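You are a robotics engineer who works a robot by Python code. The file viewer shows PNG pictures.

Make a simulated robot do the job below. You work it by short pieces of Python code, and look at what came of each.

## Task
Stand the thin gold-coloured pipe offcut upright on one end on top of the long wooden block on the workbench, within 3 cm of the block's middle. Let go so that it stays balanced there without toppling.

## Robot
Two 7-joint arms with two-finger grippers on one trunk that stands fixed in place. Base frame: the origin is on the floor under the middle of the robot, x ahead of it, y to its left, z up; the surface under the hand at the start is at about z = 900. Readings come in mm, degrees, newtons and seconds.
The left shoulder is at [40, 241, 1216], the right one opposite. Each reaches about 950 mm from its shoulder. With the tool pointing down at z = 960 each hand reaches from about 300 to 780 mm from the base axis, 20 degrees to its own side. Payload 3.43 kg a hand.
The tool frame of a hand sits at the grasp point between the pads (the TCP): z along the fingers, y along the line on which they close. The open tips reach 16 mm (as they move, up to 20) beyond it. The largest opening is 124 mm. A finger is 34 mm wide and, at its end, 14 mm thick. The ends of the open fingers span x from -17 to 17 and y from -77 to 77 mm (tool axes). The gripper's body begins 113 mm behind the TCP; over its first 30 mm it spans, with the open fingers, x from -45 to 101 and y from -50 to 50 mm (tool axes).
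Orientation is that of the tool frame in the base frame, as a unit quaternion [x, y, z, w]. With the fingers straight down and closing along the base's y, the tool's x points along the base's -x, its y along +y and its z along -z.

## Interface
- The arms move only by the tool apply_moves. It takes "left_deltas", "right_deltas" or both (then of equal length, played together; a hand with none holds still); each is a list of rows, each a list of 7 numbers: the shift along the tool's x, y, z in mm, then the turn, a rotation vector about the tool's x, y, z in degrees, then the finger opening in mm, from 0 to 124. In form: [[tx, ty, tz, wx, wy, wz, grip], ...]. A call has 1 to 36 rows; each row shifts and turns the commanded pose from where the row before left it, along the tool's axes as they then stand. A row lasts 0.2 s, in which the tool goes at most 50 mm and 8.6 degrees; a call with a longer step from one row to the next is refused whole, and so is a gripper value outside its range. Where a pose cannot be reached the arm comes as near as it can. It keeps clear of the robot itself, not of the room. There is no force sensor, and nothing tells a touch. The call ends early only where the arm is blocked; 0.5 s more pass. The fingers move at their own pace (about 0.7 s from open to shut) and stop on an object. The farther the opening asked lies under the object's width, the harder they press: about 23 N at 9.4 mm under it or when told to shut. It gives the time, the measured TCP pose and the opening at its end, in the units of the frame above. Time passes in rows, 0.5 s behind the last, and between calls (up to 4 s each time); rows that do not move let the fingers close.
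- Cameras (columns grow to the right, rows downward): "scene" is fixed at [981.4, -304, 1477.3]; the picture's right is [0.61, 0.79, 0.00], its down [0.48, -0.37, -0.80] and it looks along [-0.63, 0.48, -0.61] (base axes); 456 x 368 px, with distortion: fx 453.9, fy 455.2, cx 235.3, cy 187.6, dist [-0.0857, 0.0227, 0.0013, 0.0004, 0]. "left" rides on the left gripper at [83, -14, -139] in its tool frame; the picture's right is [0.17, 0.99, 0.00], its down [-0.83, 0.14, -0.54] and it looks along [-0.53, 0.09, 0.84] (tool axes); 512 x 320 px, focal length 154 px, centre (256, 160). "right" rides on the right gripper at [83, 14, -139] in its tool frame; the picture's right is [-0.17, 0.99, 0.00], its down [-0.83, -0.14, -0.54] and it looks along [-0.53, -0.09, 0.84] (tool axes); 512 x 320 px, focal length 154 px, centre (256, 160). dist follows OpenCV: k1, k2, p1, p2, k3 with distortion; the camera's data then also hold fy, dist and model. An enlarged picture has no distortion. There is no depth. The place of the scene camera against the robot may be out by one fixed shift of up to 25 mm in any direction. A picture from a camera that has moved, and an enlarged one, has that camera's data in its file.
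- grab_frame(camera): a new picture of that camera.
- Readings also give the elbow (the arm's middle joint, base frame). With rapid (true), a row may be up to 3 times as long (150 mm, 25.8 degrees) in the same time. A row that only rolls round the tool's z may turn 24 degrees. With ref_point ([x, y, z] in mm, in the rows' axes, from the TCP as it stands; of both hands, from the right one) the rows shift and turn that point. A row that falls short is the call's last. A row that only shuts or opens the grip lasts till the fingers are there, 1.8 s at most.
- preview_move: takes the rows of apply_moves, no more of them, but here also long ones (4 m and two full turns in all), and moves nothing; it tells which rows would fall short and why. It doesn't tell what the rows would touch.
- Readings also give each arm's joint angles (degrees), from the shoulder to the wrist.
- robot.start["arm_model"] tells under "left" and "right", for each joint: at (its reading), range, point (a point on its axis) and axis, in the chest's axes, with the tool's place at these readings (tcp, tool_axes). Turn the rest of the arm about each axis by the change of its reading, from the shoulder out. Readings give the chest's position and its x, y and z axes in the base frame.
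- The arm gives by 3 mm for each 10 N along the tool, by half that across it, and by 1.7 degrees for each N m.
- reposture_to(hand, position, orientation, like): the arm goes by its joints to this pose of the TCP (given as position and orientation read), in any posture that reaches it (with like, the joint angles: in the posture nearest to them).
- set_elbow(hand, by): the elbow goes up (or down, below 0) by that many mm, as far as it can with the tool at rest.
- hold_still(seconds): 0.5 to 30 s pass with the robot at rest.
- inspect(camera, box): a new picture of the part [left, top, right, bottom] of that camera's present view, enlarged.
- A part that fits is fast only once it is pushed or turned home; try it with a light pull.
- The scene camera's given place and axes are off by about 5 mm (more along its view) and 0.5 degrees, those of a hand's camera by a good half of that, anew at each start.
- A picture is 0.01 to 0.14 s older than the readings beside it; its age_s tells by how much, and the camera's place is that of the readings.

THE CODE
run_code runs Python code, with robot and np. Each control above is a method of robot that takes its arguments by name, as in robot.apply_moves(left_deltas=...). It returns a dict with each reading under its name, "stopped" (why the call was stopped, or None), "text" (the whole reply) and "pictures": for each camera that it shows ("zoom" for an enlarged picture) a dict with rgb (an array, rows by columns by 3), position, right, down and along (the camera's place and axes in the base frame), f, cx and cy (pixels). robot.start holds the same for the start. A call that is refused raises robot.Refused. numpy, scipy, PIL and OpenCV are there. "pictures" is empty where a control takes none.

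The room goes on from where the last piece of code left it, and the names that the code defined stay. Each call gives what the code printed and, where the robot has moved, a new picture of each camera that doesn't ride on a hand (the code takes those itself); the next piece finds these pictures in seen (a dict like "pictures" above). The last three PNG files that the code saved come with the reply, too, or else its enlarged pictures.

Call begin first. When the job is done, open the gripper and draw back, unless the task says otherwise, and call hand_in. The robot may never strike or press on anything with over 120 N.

Request:
begin()

```text
The code runs in /workdir/runs/start0.
t: 0.0
left_position: [364.5, 199.7, 1130.6]
left_orientation: [-0.07, 0.998, -0.001, 0.0]
left_width: 124.0
left_joint angles: [102.5, 51.7, -73.9, 128.0, -116.2, 132.7, -140.4]
left_elbow: [280.6, 507.5, 1277.5]
right_position: [399.5, -115.3, 1145.9]
right_orientation: [-0.069, 0.998, 0.001, 0.0]
right_width: 123.9
right_joint angles: [105.0, 36.1, -77.1, 117.0, -115.6, 129.7, -149.9]
right_elbow: [338.0, -432.5, 1300.3]
chest position: [0.2, 0.1, 1215.6]
chest axes: [[1.0, 0.0, 0.0], [0.0, 1.0, 0.0], [0.0, 0.0, 1.0]]
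at 0 s; pictures: scene
```

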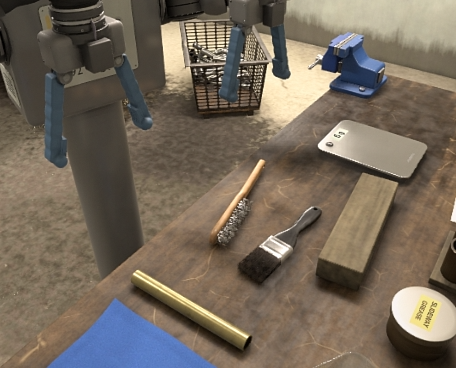

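```python
from PIL import Image
import numpy as np, json
print({k:v for k,v in robot.start.items() if k not in ('pictures','text')})
print(robot.start['text'])
def save(p,name,s=2):
    im=Image.fromarray(p['rgb']); im=im.resize((im.width*s,im.height*s),Image.LANCZOS); im.save(name)
P={}
for c in ['scene','left','right']:
    r=robot.grab_frame(camera=c)
    P[c]=r['pictures'][c]
    print({k:v for k,v in P[c].items() if k!='rgb'})
    save(P[c],c+'.png')
```

```text
{'stopped': None, 't': 0.0, 'left_position': [364.5, 199.7, 1130.6], 'left_orientation': [-0.07, 0.998, -0.001, 0.0], 'left_width': 124.0, 'left_joint angles': [102.5, 51.7, -73.9, 128.0, -116.2, 132.7, -140.4], 'left_elbow': [280.6, 507.5, 1277.5], 'right_position': [399.5, -115.3, 1145.9], 'right_orientation': [-0.069, 0.998, 0.001, 0.0], 'right_width': 123.9, 'right_joint angles': [105.0, 36.1, -77.1, 117.0, -115.6, 129.7, -149.9], 'right_elbow': [338.0, -432.5, 1300.3], 'chest position': [0.2, 0.1, 1215.6], 'chest axes': [[1.0, 0.0, 0.0], [0.0, 1.0, 0.0], [0.0, 0.0, 1.0]], 'arm_model': {'left': {'at': [102.46, 51.73, -73.93, 128.05, -116.15, 132.73, -140.37], 'range': [[-66.0, 170.0], [-23.0, 147.0], [-147.0, 147.0], [2.0, 144.0], [-164.0, 164.0], [-164.0, 164.0], [-172.0, 172.0]], 'point': [[40.0, 168.3, 0.0], [40.0, 241.2, 0.0], [106.5, 327.5, 14.7], [282.7, 510.2, 62.5], [327.7, 416.6, 101.7], [363.9, 201.1, 160.2], [363.9, 201.1, 105.2]], 'axis': [[0.0, -1.0, 0.0], [-0.2158, 0.0, 0.9764], [-0.6048, -0.7851, -0.1337], [0.4195, -0.1715, -0.8914], [-0.1603, 0.9526, -0.2587], [0.4542, 0.7373, 0.5001], [0.0, 0.0001, 1.0]], 'slides': [False, False, False, False, False, False, False], 'tcp': [363.9, 201.1, -84.8], 'tool_axes': [[-0.9903, -0.1391, 0.0], [-0.1391, 0.9903, -0.0001], [0.0, -0.0001, -1.0]]}, 'right':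 {'at': [104.97, 36.13, -77.14, 117.04, -115.65, 129.68, -149.95], 'range': [[-66.0, 170.0], [-23.0, 147.0], [-147.0, 147.0], [2.0, 144.0], [-164.0, 164.0], [-164.0, 164.0], [-172.0, 172.0]], 'point': [[40.0, -168.4, 0.0], [40.0, -241.3, 0.0], [125.7, -306.0, 22.9], [341.4, -432.6, 87.8], [379.6, -334.6, 123.1], [399.7, -115.3, 174.9], [399.6, -115.3, 119.9]], 'axis': [[0.0, -1.0, 0.0], [0.2582, 0.0, -0.9661], [0.7803, -0.5896, 0.2086], [-0.3786, -0.1798, 0.9079], [0.0887, 0.9694, 0.229], [-0.533, 0.6828, -0.4998], [-0.0003, 0.0004, -1.0]], 'slides': [False, False, False, False, False, False, False], 'tcp': [399.6, -115.2, -70.1], 'tool_axes': [[-0.9905, -0.1378, 0.0002], [-0.1378, 0.9905, 0.0004], [-0.0003, 0.0004, -1.0]]}}}
t: 0.0
left_position: [364.5, 199.7, 1130.6]
left_orientation: [-0.07, 0.998, -0.001, 0.0]
left_width: 124.0
left_joint angles: [102.5, 51.7, -73.9, 128.0, -116.2, 132.7, -140.4]
left_elbow: [280.6, 507.5, 1277.5]
right_position: [399.5, -115.3, 1145.9]
right_orientation: [-0.069, 0.998, 0.001, 0.0]
right_width: 123.9
right_joint angles: [105.0, 36.1, -77.1, 117.0, -115.6, 129.7, -149.9]
right_elbow: [338.0, -432.5, 1300.3]
chest position: [0.2, 0.1, 1215.6]
chest axes: [[1.0, 0.0, 0.0], [0.0, 1.0, 0.0], [0.0, 0.0, 1.0]]
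{'position': array([ 981.4, -304. , 1477.3]), 'right': array([0.6093, 0.7929, 0.    ]), 'down': array([ 0.4808, -0.3695, -0.7951]), 'along': array([-0.6305,  0.4845, -0.6064]), 'f': 453.9, 'cx': 235.3, 'cy': 187.6, 'fy': 455.2, 'dist': array([-0.0857,  0.0227,  0.0013,  0.0004,  0.    ]), 'model': 'radial', 'age_s': 0.122}
{'position': array([ 283.5,  176.1, 1269.1]), 'right': array([-0.3011,  0.9535,  0.001 ]), 'down': array([0.804 , 0.2533, 0.5381]), 'along': array([ 0.5129,  0.1629, -0.8429]), 'f': 153.6, 'cx': 256.0, 'cy': 160.0, 'age_s': 0.107}
{'position': array([ 315.1, -112.2, 1284.3]), 'right': array([0.0278, 0.9996, 0.001 ]), 'down': array([ 0.8423, -0.0239,  0.5386]), 'along': array([ 0.5384, -0.0142, -0.8426]), 'f': 153.6, 'cx': 256.0, 'cy': 160.0, 'age_s': 0.131}
at 0 s; pictures: scene.png, left.png, right.png
```

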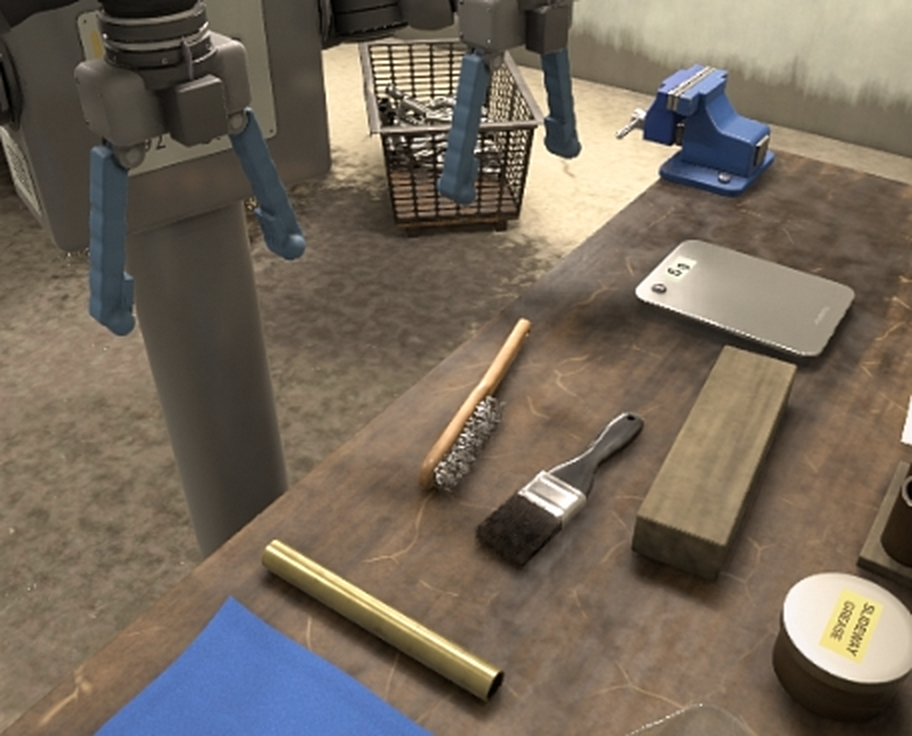

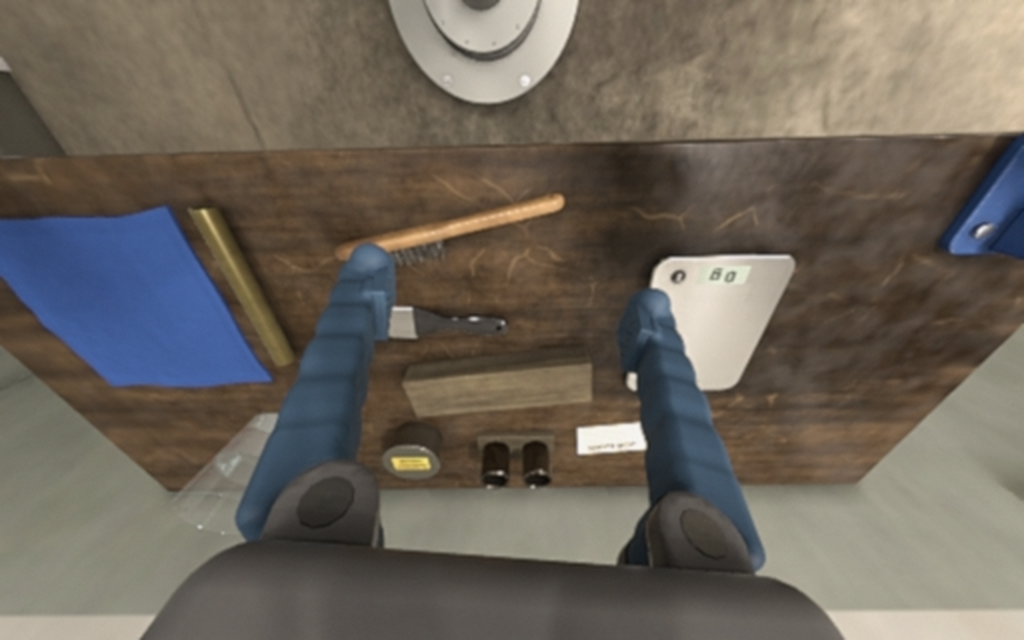

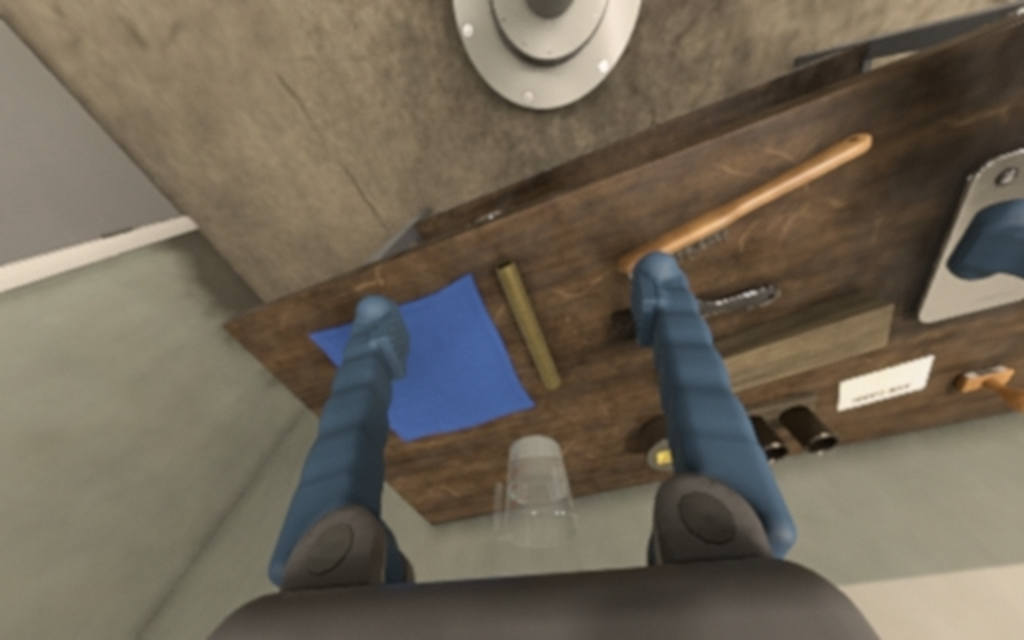

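```python
import cv2
from scipy.spatial.transform import Rotation as Rot
def ray(p,u,v):
    if 'dist' in p and p['dist'] is not None:
        K=np.array([[p['f'],0,p['cx']],[0,p.get('fy',p['f']),p['cy']],[0,0,1]])
        x,y=cv2.undistortPoints(np.array([[[u,v]]],float),K,np.array(p['dist']))[0,0]
    else:
        x=(u-p['cx'])/p['f']; y=(v-p['cy'])/p.get('fy',p['f'])
    d=np.array(p['along'])+x*np.array(p['right'])+y*np.array(p['down'])
    return np.array(p['position'],float),d/np.linalg.norm(d)
def onz(p,u,v,z):
    o,d=ray(p,u,v); return o+d*(z-o[2])/d[2]
def tri(rays):
    A=np.zeros((3,3));b=np.zeros(3)
    for o,d in rays:
        M=np.eye(3)-np.outer(d,d);A+=M;b+=M@o
    X=np.linalg.solve(A,b)
    return X,[round(float(np.linalg.norm(np.cross(X-o,d))),1) for o,d in rays]
def proj(p,X):
    X=np.array(X,float)-p['position']
    c=np.array([X@p['right'],X@p['down'],X@p['along']])
    if 'dist' in p and p['dist'] is not None:
        K=np.array([[p['f'],0,p['cx']],[0,p.get('fy',p['f']),p['cy']],[0,0,1]])
        return cv2.projectPoints(c[None],np.zeros(3),np.zeros(3),K,np.array(p['dist']))[0][0,0]
    return np.array([p['cx']+p['f']*c[0]/c[2],p['cy']+p.get('fy',p['f'])*c[1]/c[2]])
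np.set_printoptions(precision=1,suppress=True)
print('pipe near',tri([ray(P['scene'],272/2,556/2),ray(P['left'],204/2,212/2),ray(P['right'],507/2,267/2)]))
print('pipe far',tri([ray(P['scene'],495/2,685/2),ray(P['left'],285/2,360/2),ray(P['right'],553/2,385/2)]))
for n,(s,l) in dict(a=((638,515),(404,381)),b=((727,546),(416,416)),c=((797,365),(592,401)),d=((725,346),(591,361))).items():
    print(n,tri([ray(P['scene'],s[0]/2,s[1]/2),ray(P['left'],l[0]/2,l[1]/2)]))
Z={}
Z['pipe']=robot.inspect(camera='scene',box=[120,250,270,368])['pictures']['zoom']
Z['block']=robot.inspect(camera='scene',box=[290,160,456,300])['pictures']['zoom']
Z['rp']=robot.inspect(camera='right',box=[210,110,330,290])['pictures']['zoom']
for k,z in Z.items(): print(k,z['rgb'].shape,{k:v for k,v in z.items() if k!='rgb'})
```

```text
pipe near (array([ 474.3, -127.5,  903.9]), [4.8, 7.6, 4.6])
pipe far (array([685.5, -58.1, 905.2]), [3.6, 8.1, 5.8])
a (array([646.7, 123.1, 929. ]), [4.5, 4.5])
b (array([716.8, 151.8, 932.1]), [4.8, 4.8])
c (array([599.7, 410.3, 927.2]), [0.8, 0.8])
d (array([529.6, 378. , 923.3]), [3.4, 3.4])
pipe (373, 456, 3) {'position': array([ 981.4, -304. , 1477.3]), 'right': array([0.6, 0.8, 0. ]), 'down': array([ 0.5, -0.4, -0.8]), 'along': array([-0.6,  0.5, -0.6]), 'f': 1357.2, 'cx': 351.0, 'cy': -180.5, 'age_s': 0.122}
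block (373, 456, 3) {'position': array([ 981.4, -304. , 1477.3]), 'right': array([0.6, 0.8, 0. ]), 'down': array([ 0.5, -0.4, -0.8]), 'along': array([-0.6,  0.5, -0.6]), 'f': 1184.3, 'cx': -138.3, 'cy': 73.4, 'age_s': 0.122}
rp (320, 512, 3) {'position': array([ 315.1, -112.2, 1284.3]), 'right': array([0., 1., 0.]), 'down': array([ 0.8, -0. ,  0.5]), 'along': array([ 0.5, -0. , -0.8]), 'f': 273.1, 'cx': 231.1, 'cy': 88.9, 'age_s': 0.131}
at 0 s; pictures: 005_zoom.png, 006_zoom.png, 007_zoom.png
```

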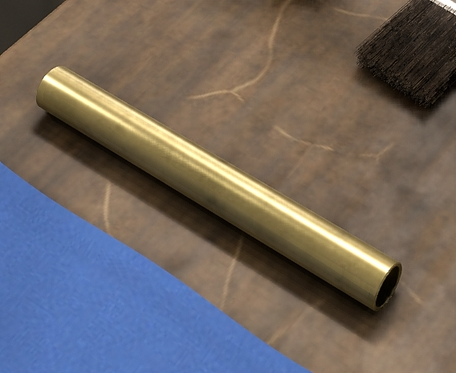

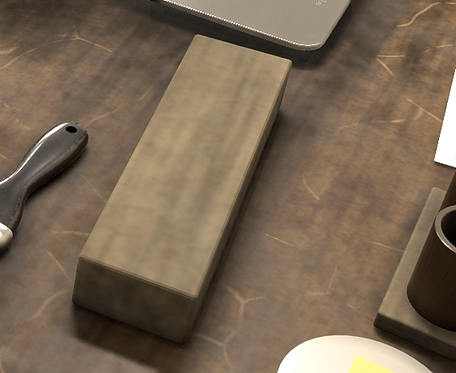

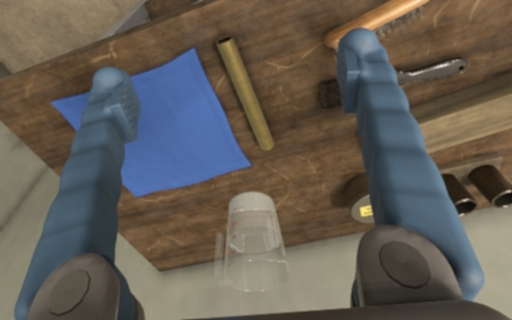

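```python
np.set_printoptions(precision=2,suppress=True)
S={'r':robot.start}
def upd(r):
    S['r']=r; return r
def pose(h):
    r=S['r']; return np.array(r[h+'_position'],float),Rot.from_quat(r[h+'_orientation'])
def rows_to(p0,R0,p1,R1,g,step=35,ang=6,n=None,ease=False):
    p1=np.array(p1,float)
    rv=(R0.inv()*R1).as_rotvec()
    if n is None:
        n=max(1,int(np.ceil(max(np.linalg.norm(p1-p0)/step,np.degrees(np.linalg.norm(rv))/ang))))
    s=np.linspace(0,1,n+1)
    if ease: s=0.5*s+0.5*(0.5-0.5*np.cos(np.pi*s))
    rows=[]
    for i in range(n):
        Ri=R0*Rot.from_rotvec(rv*s[i])
        d=Ri.inv().apply((p1-p0)*(s[i+1]-s[i]))
        rows.append([*map(float,d),*map(float,np.degrees(rv*(s[i+1]-s[i]))),float(g)])
    return rows
def show(r,h):
    p,R=pose(h)
    print(h,'t',r['t'],'stopped',r['stopped'],'pos',p,'w',r[h+'_width'],'\n axes x,y,z',R.as_matrix().T.round(3).tolist(),'\n joints',r[h+'_joint angles'],'elbow',r[h+'_elbow'])
def go(h,p1,R1,g,**k):
    p0,R0=pose(h)
    if R1 is None: R1=R0
    rows=rows_to(p0,R0,p1,R1,g,**k)
    for i in range(0,len(rows),36):
        r=upd(robot.apply_moves(**{h+'_deltas':rows[i:i+36]}))
        if r['stopped']: break
    show(r,h); return r
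def Rtool(yaw,pitch=0):
    # fingers down, -x tool along yaw; pitch>0 swings the fingers forward
    return Rot.from_euler('z',yaw,degrees=True)*Rot.from_euler('y',-pitch,degrees=True)*Rot.from_quat([0,1,0,0])
def grab(c):
    return robot.grab_frame(camera=c)['pictures'][c]
def zoom(c,box):
    return robot.inspect(camera=c,box=[int(b) for b in box])['pictures']['zoom']
print('jug base',onz(P['right'],535/2,452/2,890))
print('jug top',tri([ray(P['right'],540/2,520/2),ray(P['left'],215/2,515/2)]))
print('brush near',tri([ray(P['scene'],524/2,325/2),ray(P['left'],560/2,201/2),ray(P['right'],866/2,141/2)]))
p0,R0=pose('right')
rows=rows_to(p0,R0,[560,-100,1040],Rtool(18),124)
pg=np.array([580,-93,905.])
rows+=rows_to(np.array([560,-100,1040.]),Rtool(18),pg,Rtool(18),60,n=1)
rows+=rows_to(pg,Rtool(18),[580,-93,1120],Rtool(18),60,n=1)
rows+=rows_to(np.array([580,-93,1120.]),Rtool(18),[620,20,1120],Rtool(30,90),60,n=6)
rows+=rows_to(np.array([620,20,1120.]),Rtool(30,90),[623,266,1100],Rtool(45,90),60,n=4)
rows+=rows_to(np.array([623,266,1100.]),Rtool(45,90),[623,266,1040],Rtool(45,90),60,n=1)
print(robot.preview_move(right_deltas=rows)['text'])
```

```text
jug base [897.36 -79.7  890.  ]
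jug top (array([ 847.15,  -81.79, 1048.94]), [4.5, 4.5])
brush near (array([341.42, 257.75, 904.21]), [5.7, 8.4, 6.3])
right hand would fall short: row 8, 13, 14, 15, 16, 17, 18, 19 (row 8: joint 7 at its end (1 is at the shoulder); short by 50.0 mm and 0.0 degrees; another posture of the arm reaches the last pose)
at 0 s; pictures: scene
```

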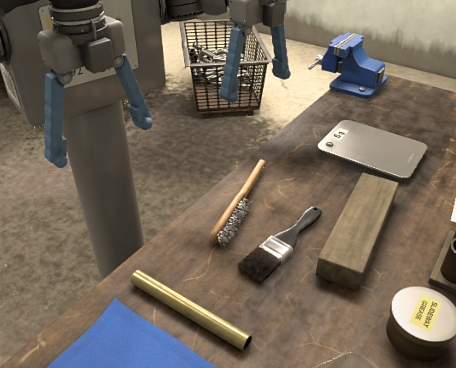

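```python
from scipy.optimize import least_squares
AM=robot.start['arm_model']; CH=np.array(robot.start['chest position'])
def fk(h,q,pts=False):
    m=AM[h]; R=np.eye(3); t=np.zeros(3); PP=[]
    for i in range(7):
        a=np.array(m['axis'][i]); a=a/np.linalg.norm(a); p=np.array(m['point'][i])
        PP.append(R@p+t+CH)
        Ri=Rot.from_rotvec(a*np.radians(q[i]-m['at'][i])).as_matrix()
        t=t+R@(p-Ri@p); R=R@Ri
    pos=R@np.array(m['tcp'])+t+CH; Rt=R@np.array(m['tool_axes']).T
    return (pos,Rot.from_matrix(Rt),np.array(PP)) if pts else (pos,Rot.from_matrix(Rt))
def ik(h,p,R,q0,w=0.02,marg=4):
    rg=np.array(AM[h]['range']); lo=rg[:,0]+marg; hi=rg[:,1]-marg
    q0=np.clip(q0,lo+.1,hi-.1)
    def f(q):
        pp,RR=fk(h,q); return np.r_[pp-p,np.degrees((RR*R.inv()).as_rotvec())*4,w*(q-q0)]
    s=least_squares(f,q0,bounds=(lo,hi),max_nfev=60)
    return s.x,np.linalg.norm(s.fun[:6])
np.set_printoptions(precision=0,suppress=True,linewidth=160)
for h in ['right','left']:
    q=np.array(AM[h]['at'])
    print(h,fk(h,q)[0])
    qg,e=ik(h,pg,Rtool(18),q); print('grasp',qg,e,fk(h,qg,True)[2][3])
    for yaw in [-40,-20,0,20,45,70]:
        qq=qg.copy(); em=0
        for s in np.linspace(0,1,7):
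            qq,e=ik(h,np.array([580,-93,1100])*(1-s)+s*np.array([623,266,1050]),Rtool(18+(yaw-18)*s,90*s),qq); em=max(em,e)
        print(yaw,qq,round(em,1),fk(h,qq,True)[2][[3,5]].tolist().__repr__()[:0],fk(h,qq,True)[2][3],fk(h,qq,True)[2][5])
```

```text
right [ 400. -115. 1146.]
grasp [  88.   24.  -98.   83. -120.   98. -168.] 0.017774049269801424 [ 387. -361. 1201.]
-40 [ 109.  -19. -115.   77. -160.  105.  -91.] 182.3  [ 363.  -95. 1312.] [ 411.  210. 1184.]
-20 [ 111.  -19. -118.   80. -160.   93.  -88.] 138.9  [ 361.  -96. 1321.] [ 406.  201. 1174.]
0 [ 113.  -19. -122.   82. -160.   80.  -83.] 103.6  [ 358.  -97. 1332.] [ 407.  189. 1166.]
20 [ 116.  -19. -126.   84. -160.   64.  -76.] 87.5  [ 353.  -98. 1346.] [ 418.  173. 1163.]
45 [  47.   -0.  -57.   80. -160.   19. -168.] 49.7  [ 319. -213.  978.] [ 500.   59. 1046.]
70 [  68.    7.  -84.   75. -154.   -5. -135.] 17.2  [ 382. -257. 1081.] [ 539.   36. 1050.]
left [ 364.  201. 1131.]
grasp [  81.   -3.  -87.   59. -133.  108. -134.] 0.01927506403438431 [ 400.  188. 1163.]
-40 [  35.   70.  -50.  107. -152.  -12. -133.] 9.2  [ 143.  576. 1104.] [ 435.  423. 1050.]
-20 [   7.   42.  -10.  120. -160.   27. -168.] 42.9  [104. 483. 946.] [ 394.  353. 1050.]
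0 [   5.   38.   -5.  119. -160.   27. -168.] 74.5  [ 94. 465. 929.] [ 392.  363. 1042.]
20 [ 127.   14. -143.  115. -160.  101.  -74.] 112.7  [ 344.  315. 1409.] [ 443.  103. 1170.]
45 [ 119.    6. -143.  103. -160.  122.  -76.] 67.7  [ 374.  260. 1369.] [ 478.   57. 1125.]
70 [ 111.    1. -143.   85. -160.  139.  -88.] 41.9  [ 392.  227. 1322.] [ 544.   30. 1099.]
at 0 s; pictures: none, as the robot has not moved
```

```python
import time
def ikfast(h,p,R,q0,it=25,cen=0.15):
    m=AM[h]; rg=np.array(m['range']); lo=rg[:,0]+3; hi=rg[:,1]-3; q=np.array(q0,float); mid=rg.mean(1); half=(rg[:,1]-rg[:,0])/2
    ax=np.array(m['axis']); ax/=np.linalg.norm(ax,axis=1)[:,None]; pt=np.array(m['point']); at=np.array(m['at']); Rg=R.as_matrix()
    for k in range(it):
        Rr=np.eye(3);t=np.zeros(3);A=[];PP=[]
        for i in range(7):
            A.append(Rr@ax[i]);PP.append(Rr@pt[i]+t+CH)
            Ri=cv2.Rodrigues(ax[i]*np.radians(q[i]-at[i]))[0]
            t=t+Rr@(pt[i]-Ri@pt[i]);Rr=Rr@Ri
        pos=Rr@np.array(m['tcp'])+t+CH;Rt=Rr@np.array(m['tool_axes']).T
        A=np.array(A);PP=np.array(PP)
        e=np.r_[p-pos,250*cv2.Rodrigues(Rg@Rt.T)[0].ravel()]
        J=np.vstack([np.cross(A,pos-PP).T,250*A.T])
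        Ji=J.T@np.linalg.inv(J@J.T+25*np.eye(6))
        x=(q-mid)/half
        dq=Ji@e
        if k<it-5: dq+=(np.eye(7)-Ji@J)@(-cen*x**7)
        dq=np.degrees(dq); dq*=min(1,20/max(1e-9,np.abs(dq).max()))
        q=np.clip(q+dq,lo,hi)
    return q,np.linalg.norm(e),PP
def margin(h,q):
    rg=np.array(AM[h]['range']); return min((q-rg[:,0]).min(),(rg[:,1]-q).min())
FL=Rot.from_euler('z',180,degrees=True)
t0=time.time()
rng=np.random.default_rng(0)
for h in ['right','left']:
  rg=np.array(AM[h]['range'])
  for flip in [0,1]:
    for a in [-30,0,30,45]:
        Rg=Rtool(18,a)*(FL if flip else Rot.identity())
        q0=np.array(AM[h]['at']); 
        if flip: q0[6]+=180
        qg,e,PP=ikfast(h,pg,Rg,q0,it=40)
        print(h,'flip',flip,'a',a,qg,'err',round(e,1),'marg',round(margin(h,qg)),'elbow',PP[3])
        if e>3: continue
        for up in [1,-1]:
            pit=a+90*up
            if abs(pit)>90: continue
            out=[]
            for yaw in range(-150,190,30):
                Rp=Rtool(yaw,pit)*(FL if flip else Rot.identity())
                rv=(Rg.inv()*Rp).as_rotvec(); q=qg.copy(); em=0; mm=99
                for s in np.linspace(0,1,7):
                    q,e,PP=ikfast(h,np.array([580,-93,1100])*(1-s)+s*np.array([623,266,1050]),Rg*Rot.from_rotvec(rv*s),q,it=12); em=max(em,e); mm=min(mm,margin(h,q))
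                    if em>6: break
                if em<=6: out.append((yaw,round(mm),round(margin(h,q)),int(PP[3][2])))
            print('    up',up,'pitch',pit,out)
print(time.time()-t0)
```

```text
right flip 0 a -30 [  91.   -4. -128.   32.  -95.  126. -169.] err 192.6 marg 3 elbow [ 405. -194. 1204.]
right flip 0 a 0 [  97.   22. -112.   83. -106.   86. -164.] err 0.0 marg 8 elbow [ 390. -350. 1248.]
    up 1 pitch 90 []
    up -1 pitch -90 []
right flip 0 a 30 [  95.   35. -113.  111. -142.   67. -127.] err 0.0 marg 22 elbow [ 357. -426. 1232.]
    up -1 pitch -60 [(-150, 3, 3, 1249), (-120, 26, 26, 1144), (-90, 20, 20, 1155)]
right flip 0 a 45 [  96.   36. -122.  119. -161.   64. -103.] err 45.5 marg 3 elbow [ 351. -436. 1232.]
right flip 1 a -30 [  88.   -2. -114.   32. -112.  132.  -35.] err 0.0 marg 21 elbow [ 405. -201. 1190.]
    up 1 pitch 60 [(30, 6, 6, 1279), (60, 8, 27, 1175), (90, 8, 20, 1140)]
right flip 1 a 0 [  90.   24. -100.   83. -118.   96.   13.] err 0.0 marg 46 elbow [ 388. -360. 1209.]
    up 1 pitch 90 [(90, 18, 18, 1045)]
    up -1 pitch -90 [(-120, 18, 18, 951), (-90, 20, 20, 1053)]
right flip 1 a 30 [  90.   36. -106.  111. -145.   72.   49.] err 0.0 marg 19 elbow [ 353. -433. 1206.]
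    up -1 pitch -60 [(-120, 4, 4, 1051), (-90, 20, 20, 1141)]
right flip 1 a 45 [  95.   37. -120.  119. -161.   65.   75.] err 45.9 marg 3 elbow [ 350. -439. 1227.]
left flip 0 a -30 [  88.  -12. -110.   25.  -84.  114. -157.] err 57.8 marg 11 elbow [ 372.   89. 1171.]
left flip 0 a 0 [  89.   -4. -101.   59. -114.   96. -128.] err 0.0 marg 19 elbow [ 403.  186. 1204.]
    up 1 pitch 90 [(-60, 12, 21, 1216)]
    up -1 pitch -90 [(90, 18, 39, 1102), (120, 18, 55, 1064), (150, 18, 30, 1112)]
left flip 0 a 30 [  98.   -7. -116.   81. -133.   88.  -93.] err 0.0 marg 16 elbow [ 399.  168. 1251.]
    up -1 pitch -60 [(90, 19, 58, 1177), (120, 19, 50, 1163), (150, 19, 28, 1175)]
left flip 0 a 45 [ 101.  -14. -125.   85. -144.   91.  -79.] err 0.0 marg 9 elbow [ 386.  128. 1266.]
    up -1 pitch -45 [(60, 5, 5, 1236), (90, 15, 60, 1213), (120, 15, 51, 1199), (150, 15, 33, 1210), (180, 14, 14, 1250)]
left flip 1 a -30 [  88.  -12. -109.   25.  -86.  115.   16.] err 35.1 marg 11 elbow [ 372.   89. 1172.]
left flip 1 a 0 [  88.   -4.  -99.   59. -117.   98.   51.] err 0.0 marg 19 elbow [ 403.  187. 1198.]
    up 1 pitch 90 [(-90, 18, 41, 1094), (-60, 18, 55, 1061)]
    up -1 pitch -90 [(90, 18, 47, 1102), (120, 18, 55, 1056), (150, 18, 30, 1106)]
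left flip 1 a 30 [  98.   -7. -116.   81. -134.   89.   86.] err 0.0 marg 16 elbow [ 399.  169. 1250.]
    up -1 pitch -60 [(-150, 3, 3, 1399), (-120, 6, 6, 1383), (-90, 6, 6, 1329), (90, 19, 60, 1176), (120, 19, 50, 1161)]
left flip 1 a 45 [ 101.  -14. -125.   85. -144.   91.  100.] err 0.0 marg 9 elbow [ 387.  129. 1265.]
    up -1 pitch -45 [(-150, 9, 9, 1394), (-120, 12, 12, 1385), (-90, 12, 12, 1350), (-60, 6, 6, 1286), (60, 15, 26, 1236), (90, 15, 60, 1212), (120, 15, 47, 1196)]
6.375187635421753
at 0 s; pictures: none, as the robot has not moved
```

```python
np.set_printoptions(precision=1,suppress=True,linewidth=160)
r=go('right',[570,-96,1020],Rtool(18,20),70)
V1=grab('right'); save(V1,'right.png')
zs=zoom('scene',[60,100,300,368]); save(zs,'zs.png')
```

```text
right t 2.0 stopped None pos [ 568.7  -95.1 1018.9] w 70.1 
 axes x,y,z [[-0.896, -0.287, -0.339], [-0.305, 0.952, -0.001], [0.323, 0.102, -0.941]] 
 joints [90.0, 35.0, -84.6, 106.9, -135.5, 100.5, -156.7] elbow [357.6, -426.1, 1218.7]
at 2 s; pictures: scene, right.png, zs.png
```

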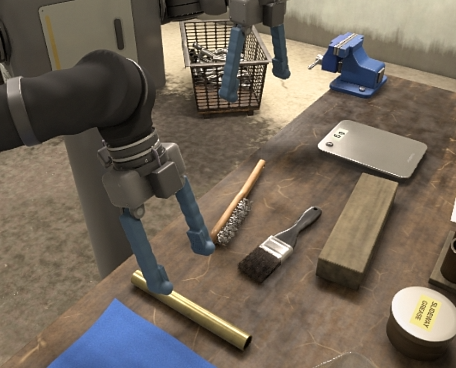

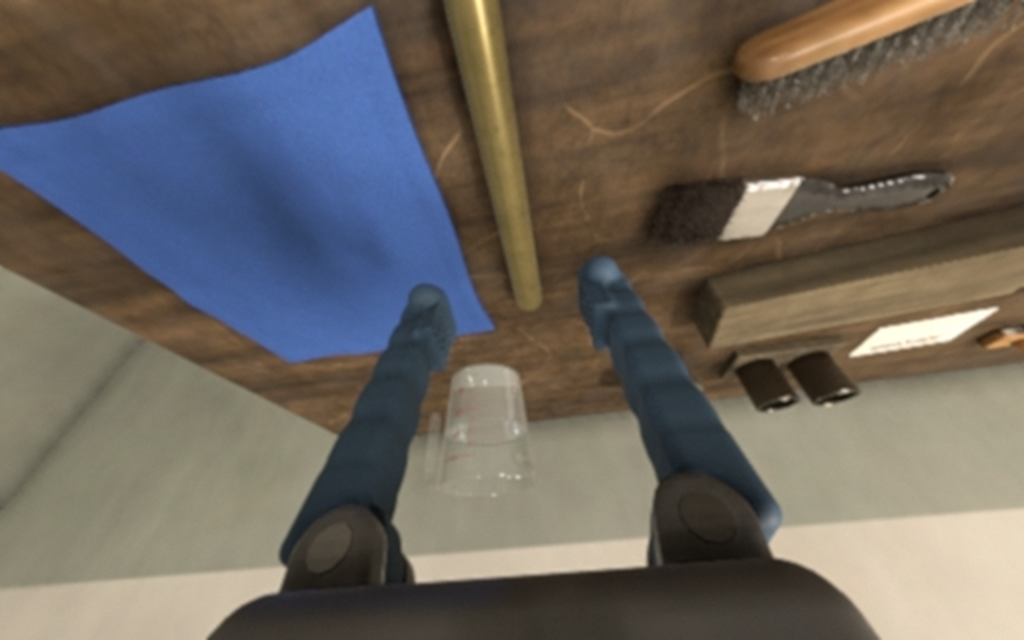

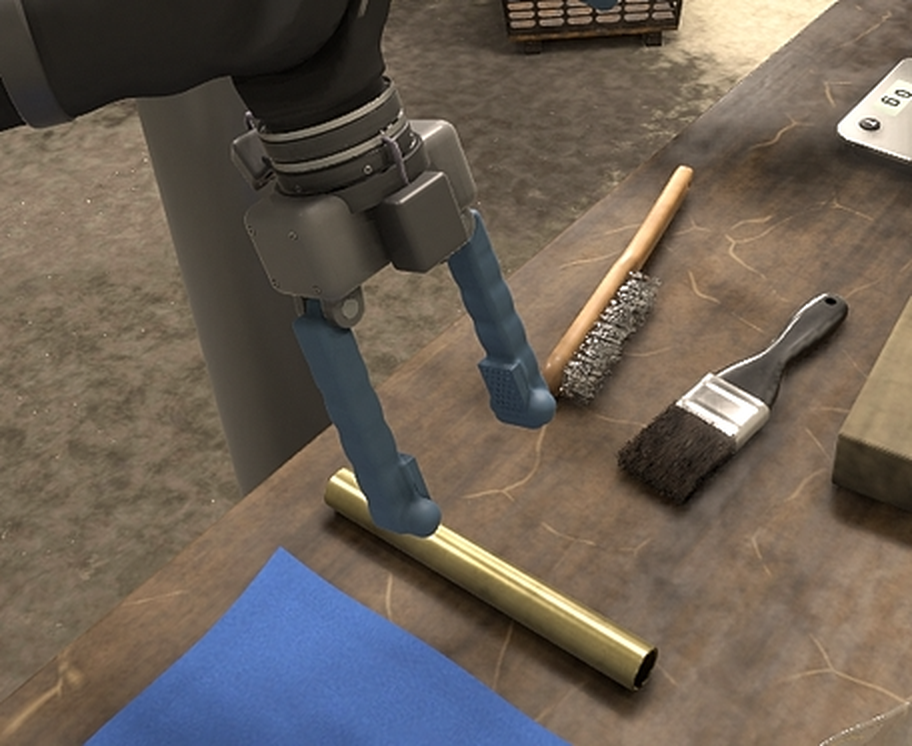

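```python
r=go('right',[510,-115,1000],Rtool(18,5),25)
upd(robot.hold_still(seconds=0.6))
V2=grab('right'); save(V2,'right.png')
p,R=pose('right'); c=proj(P['scene'],p)
zs=zoom('scene',[c[0]-45,c[1]-55,c[0]+45,c[1]+25]); save(zs,'zs.png')
zr=zoom('right',[196,100,316,200]); save(zr,'zr.png')
```

```text
right t 3.2 stopped None pos [ 511.5 -116.3 1000.6] w 25.0 
 axes x,y,z [[-0.946, -0.309, -0.1], [-0.311, 0.951, 0.002], [0.094, 0.033, -0.995]] 
 joints [91.1, 35.6, -86.7, 107.5, -127.8, 109.7, -161.6] elbow [355.0, -431.3, 1222.5]
at 4 s; pictures: scene, right.png, zs.png, zr.png
```

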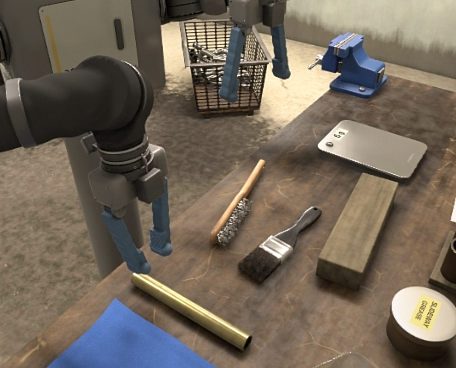

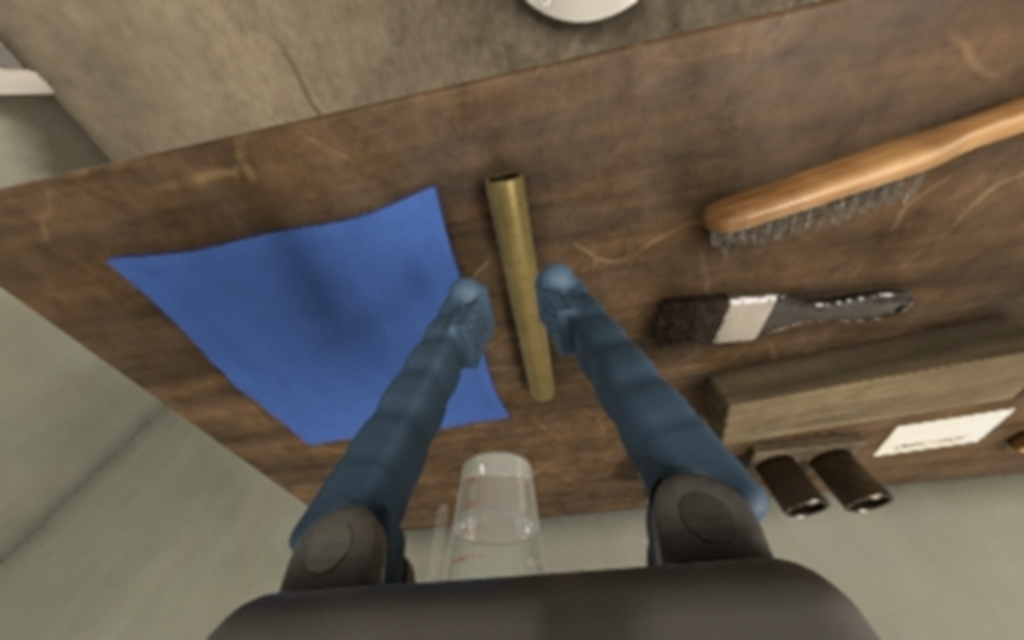

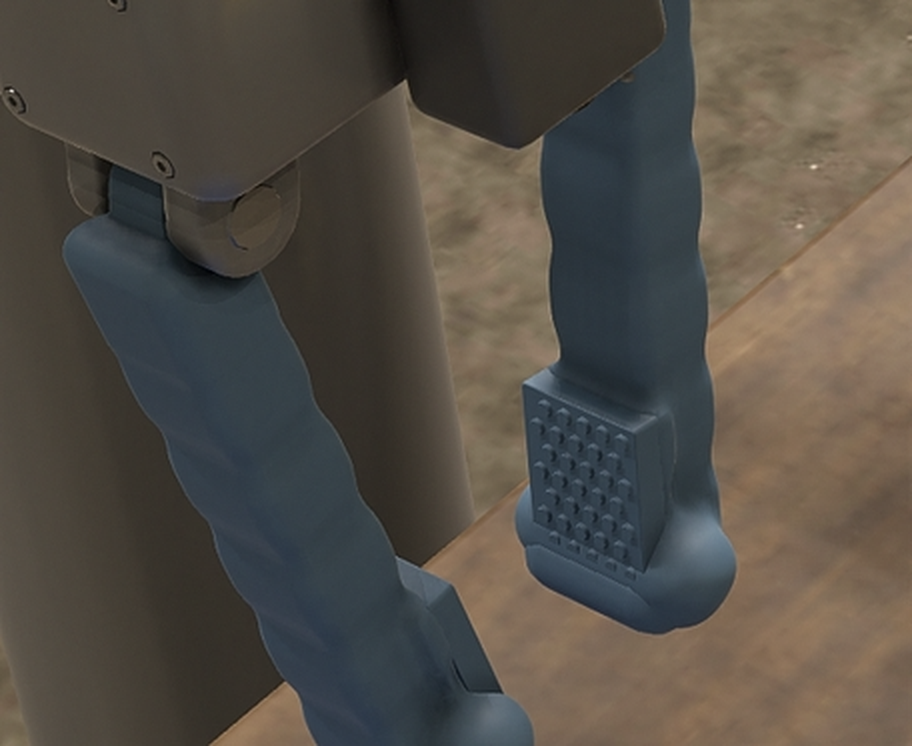

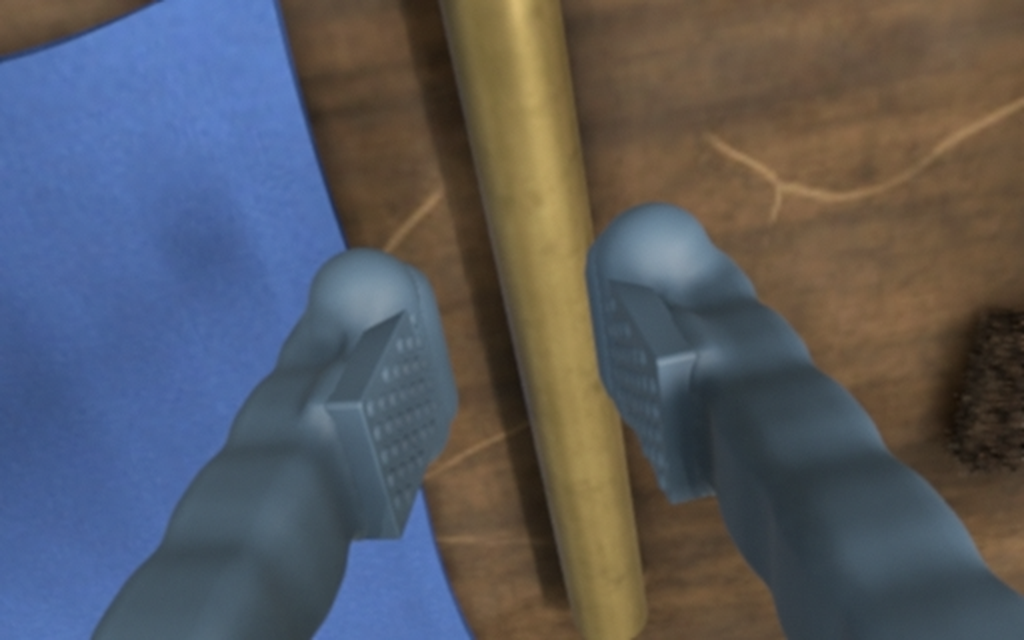

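```python
p,R=pose('right')
def ray_tool(pic,u,v,p,R):
    o,d=ray(pic,u,v); return R.inv().apply(o-p),R.inv().apply(d)
for x in [9,11]:
  for n,(u,v),sg in [('L palm',(360,405),1),('L tip',(408,312),1),('L palm far',(398,538),-1),('R palm',(657,360),1),('R tip',(608,280),1),('R palm far',(672,502),-1)]:
    o,d=ray_tool(zr,u/2,v/2,p,R); print(n,o+d*(sg*x-o[0])/d[0])
# features for the bench height
def tri2(*obs): return tri([ray(pc,u/2,v/2) for pc,u,v in obs])
print('Y crack',tri2((zr,779,186),(V1,594,130)))
print('cloth corner near',tri2((V2,435,186),(V1,372,7),(P['right'],471,275)))
print('cloth corner far',tri2((V2,509,417),(V1,495,330),(P['right'],534,406),(P['left'],272,381)))
print('pipe near',tri2((V2,505,179),(P['right'],507,267),(P['left'],204,212)))
print('pipe far',tri2((V2,542,395),(V1,529,302),(P['right'],553,384),(P['left'],285,360)))
ZA=zoom('right',[216,70,316,132]); save(ZA,'za.png')
ZB=zoom('right',[226,160,326,222]); save(ZB,'zb.png')
```

```text
L palm [  9.  -20.  -20.5]
L tip [  9.  -15.3   6.4]
L palm far [ -9.  -17.6 -29.6]
R palm [  9.   23.3 -19.8]
R tip [ 9.  18.5  7.1]
R palm far [ -9.   22.6 -29.5]
L palm [ 11.  -19.  -23.7]
L tip [ 11.  -14.5   2.5]
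L palm far [-11.  -18.3 -27.3]
R palm [ 11.  23. -23.]
R tip [11.  18.4  3.2]
R palm far [-11.   22.8 -27.1]
Y crack (array([508.9, -50.9, 922.9]), [0.6, 0.6])
cloth corner near (array([ 473.6, -167.7,  928.2]), [0.9, 0.9, 0.4])
cloth corner far (array([730.9, -84.7, 910.3]), [1.3, 0.6, 2.6, 3.3])
pipe near (array([ 466.1, -124.1,  918.1]), [1.8, 3.0, 1.6])
pipe far (array([670.9, -56.5, 918.7]), [3.7, 1.5, 2.8, 4.7])
at 4 s; pictures: za.png, zb.png
```

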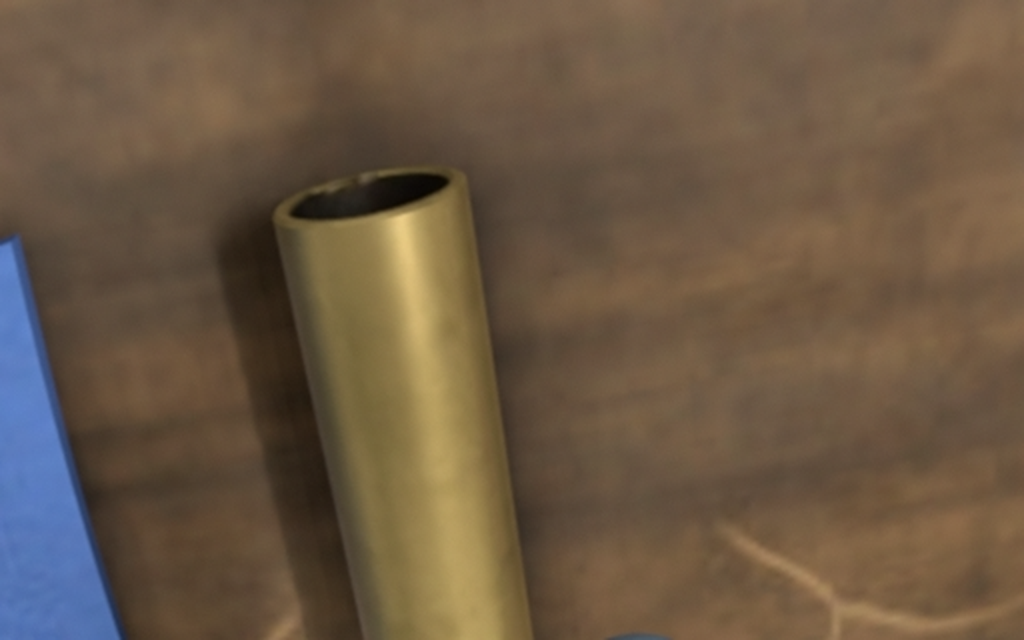

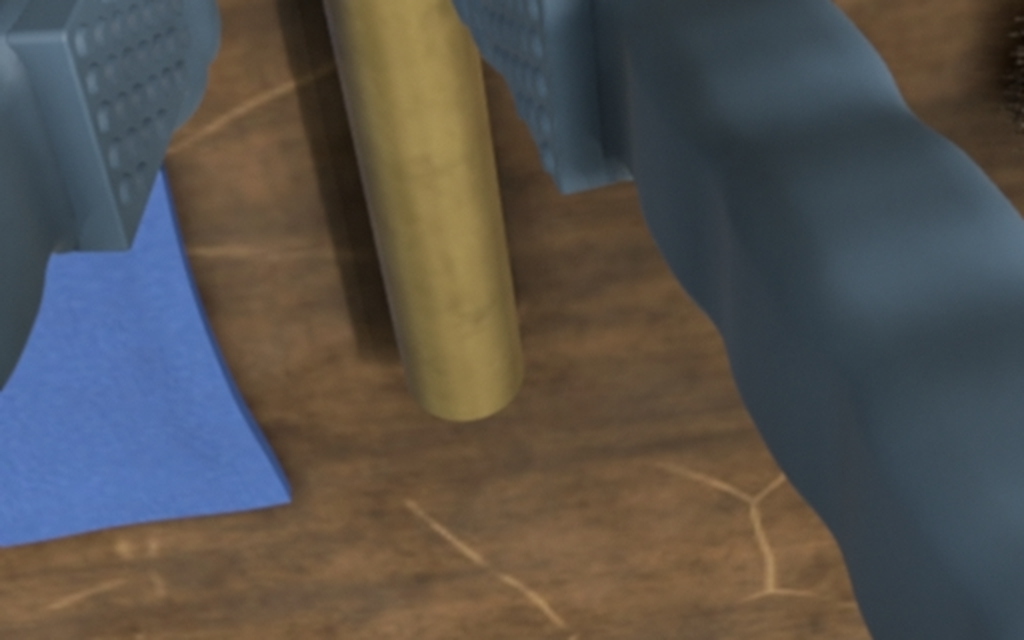

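```python
VW=[]
def view(h,target,half=70):
    upd(robot.hold_still(seconds=0.5))
    full=grab(h); c=proj(full,target)
    w=half; hh=half*320/512
    cx=np.clip(c[0],w,512-w); cy=np.clip(c[1],hh,320-hh)
    z=zoom(h,[cx-w,cy-hh,cx+w,cy+hh])
    p,R=pose(h); VW.append(dict(h=h,full=full,z=z,p=p,R=R)); print('  target px',c)
    return z
T=np.array([560,-50,905.])
view('right',T,80)
poses=[([480,-170,1030],Rtool(10,-5)),([500,-20,1020],Rtool(-10,0)),([580,-60,1010],Rtool(-55,0)),([620,-60,1030],Rtool(0,18)),([560,-70,1060],Rtool(0,5)*Rot.from_euler('x',20,degrees=True))]
rows=[];p0,R0=pose('right')
for p1,R1 in poses:
    rows+=rows_to(p0,R0,p1,R1,124,n=1); p0,R0=np.array(p1,float),R1
print(robot.preview_move(right_deltas=rows)['text'])
```

```text
target px [287.3 150.3]
every row is in reach
at 4 s; pictures: scene, 024_zoom.png
```

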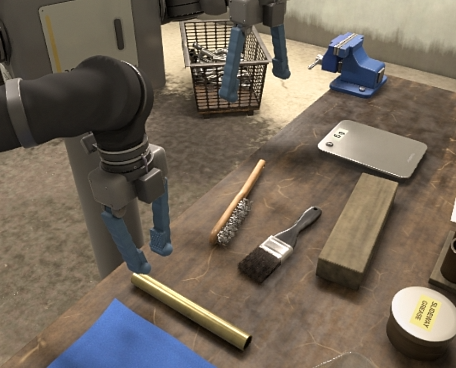

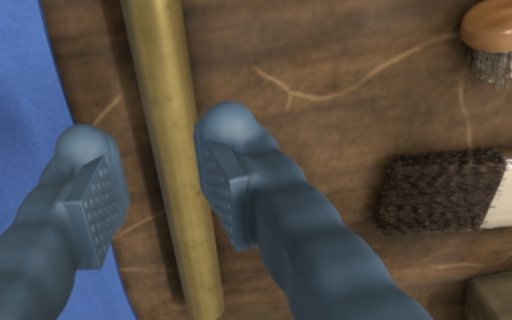

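```python
for p1,R1 in poses:
    r=go('right',p1,R1,124,ease=True,step=30,ang=5)
    view('right',T,80)
def sheet(ims,name,cols=2):
    h,w=ims[0].shape[:2]; rows=(len(ims)+cols-1)//cols
    M=np.zeros((h*rows,w*cols,3),np.uint8)
    for i,im in enumerate(ims): M[i//cols*h:i//cols*h+h,i%cols*w:i%cols*w+w]=im
    Image.fromarray(M).save(name)
sheet([v['z']['rgb'] for v in VW],'sheet.png')
```

```text
right t 5.7 stopped None pos [ 479.5 -169.5 1030.2] w 123.9 
 axes x,y,z [[-0.98, -0.176, 0.095], [-0.178, 0.984, -0.008], [-0.092, -0.024, -0.995]] 
 joints [96.3, 40.3, -88.9, 105.9, -120.3, 119.7, -164.7] elbow [339.8, -454.8, 1248.2]
  target px [315.9 166.5]
right t 7.9 stopped None pos [ 500.2  -21.5 1020.3] w 123.9 
 axes x,y,z [[-0.986, 0.169, 0.0], [0.169, 0.986, 0.004], [0.0, 0.004, -1.0]] 
 joints [91.0, 19.9, -83.5, 96.5, -128.5, 118.9, -133.7] elbow [394.3, -336.9, 1226.4]
  target px [250.9 155. ]
right t 10.8 stopped None pos [ 580.2  -59.6 1009.8] w 123.9 
 axes x,y,z [[-0.573, 0.819, 0.003], [0.819, 0.573, 0.001], [-0.001, 0.003, -1.0]] 
 joints [88.1, 19.6, -80.7, 81.4, -134.6, 121.5, -105.2] elbow [396.6, -334.5, 1208.7]
  target px [247.8 113. ]
right t 14.2 stopped None pos [ 620.9  -60.8 1030.8] w 123.9 
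 axes x,y,z [[-0.95, 0.005, -0.312], [0.007, 1.0, -0.003], [0.312, -0.005, -0.95]] 
 joints [93.7, 22.7, -87.5, 90.0, -136.6, 105.6, -145.7] elbow [390.2, -355.4, 1240.1]
  target px [251.2  50.8]
right t 16.3 stopped None pos [ 559.9  -68.6 1061.3] w 123.9 
 axes x,y,z [[-0.997, -0.002, -0.081], [0.026, 0.938, -0.346], [0.077, -0.347, -0.935]] 
 joints [106.6, 11.3, -101.7, 82.5, -129.1, 126.6, -156.1] elbow [392.8, -281.9, 1315.6]
  target px [294.8 103.3]
at 17 s; pictures: scene, sheet.png
```

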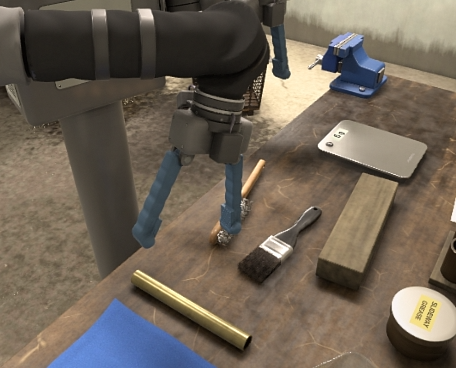

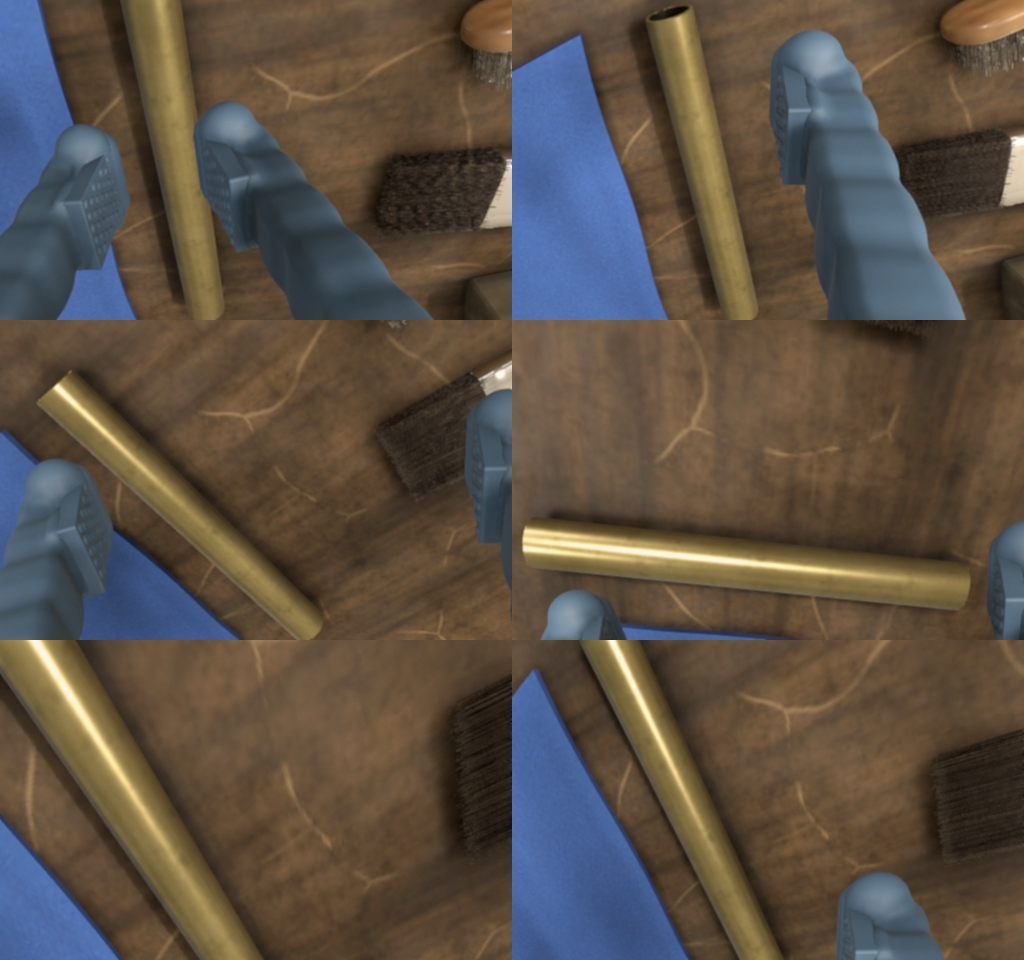

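```python
def cam(pic,p=None,R=None,cal=None):
    # returns corrected camera dict
    d=dict(pic)
    if cal is not None:
        dR=R*Rot.from_rotvec(np.radians(cal[3:6]))*R.inv()
        d['position']=np.array(pic['position'])+R.apply(cal[:3])
        for k in ['right','down','along']: d[k]=dR.apply(pic[k])
    return d
def projN(p,X):
    X=np.asarray(X,float)-p['position']
    c=np.stack([X@p['right'],X@p['down'],X@p['along']],-1)
    x=c[...,0]/c[...,2];y=c[...,1]/c[...,2]
    if p.get('dist') is not None:
        k1,k2,p1,p2,k3=p['dist']; r2=x*x+y*y; f=1+k1*r2+k2*r2*r2+k3*r2**3
        x,y=x*f+2*p1*x*y+p2*(r2+2*x*x),y*f+p1*(r2+2*y*y)+2*p2*x*y
    return np.stack([p['cx']+p['f']*x,p['cy']+p.get('fy',p['f'])*y],-1)
def ortho(pic,z,x0=420,x1=760,y0=-200,y1=120,res=0.5):
    xs=np.arange(x0,x1,res);ys=np.arange(y0,y1,res)
    X,Y=np.meshgrid(xs,ys,indexing='ij')
    uv=(projN(pic,np.stack([X,Y,np.full_like(X,z)],-1))-0.5).astype(np.float32)
    return cv2.remap(pic['rgb'],uv[...,0],uv[...,1],cv2.INTER_CUBIC)
O=[ortho(v['z'],903) for v in VW]
sheet([cv2.resize(o,None,fx=.7,fy=.7,interpolation=cv2.INTER_AREA) for o in O],'sheet.png',3)
print(tri([ray(VW[0]['z'],290,93),ray(VW[2]['z'],245,415-320),ray(VW[3]['z'],693-512,428-320),ray(VW[5]['z'],786-512,710-640)]))
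print(tri([ray(VW[2]['z'],315,499-320),ray(VW[3]['z'],838-512,449-320),ray(VW[4]['z'],330,846-640),ray(VW[5]['z'],828-512,837-640)]))
```

```text
(array([517.6, -42.9, 902.3]), [1.1, 0.3, 1.2, 1.7])
(array([582.5, -21.7, 904. ]), [0.2, 1.5, 1.2, 1.6])
at 17 s; pictures: sheet.png
```

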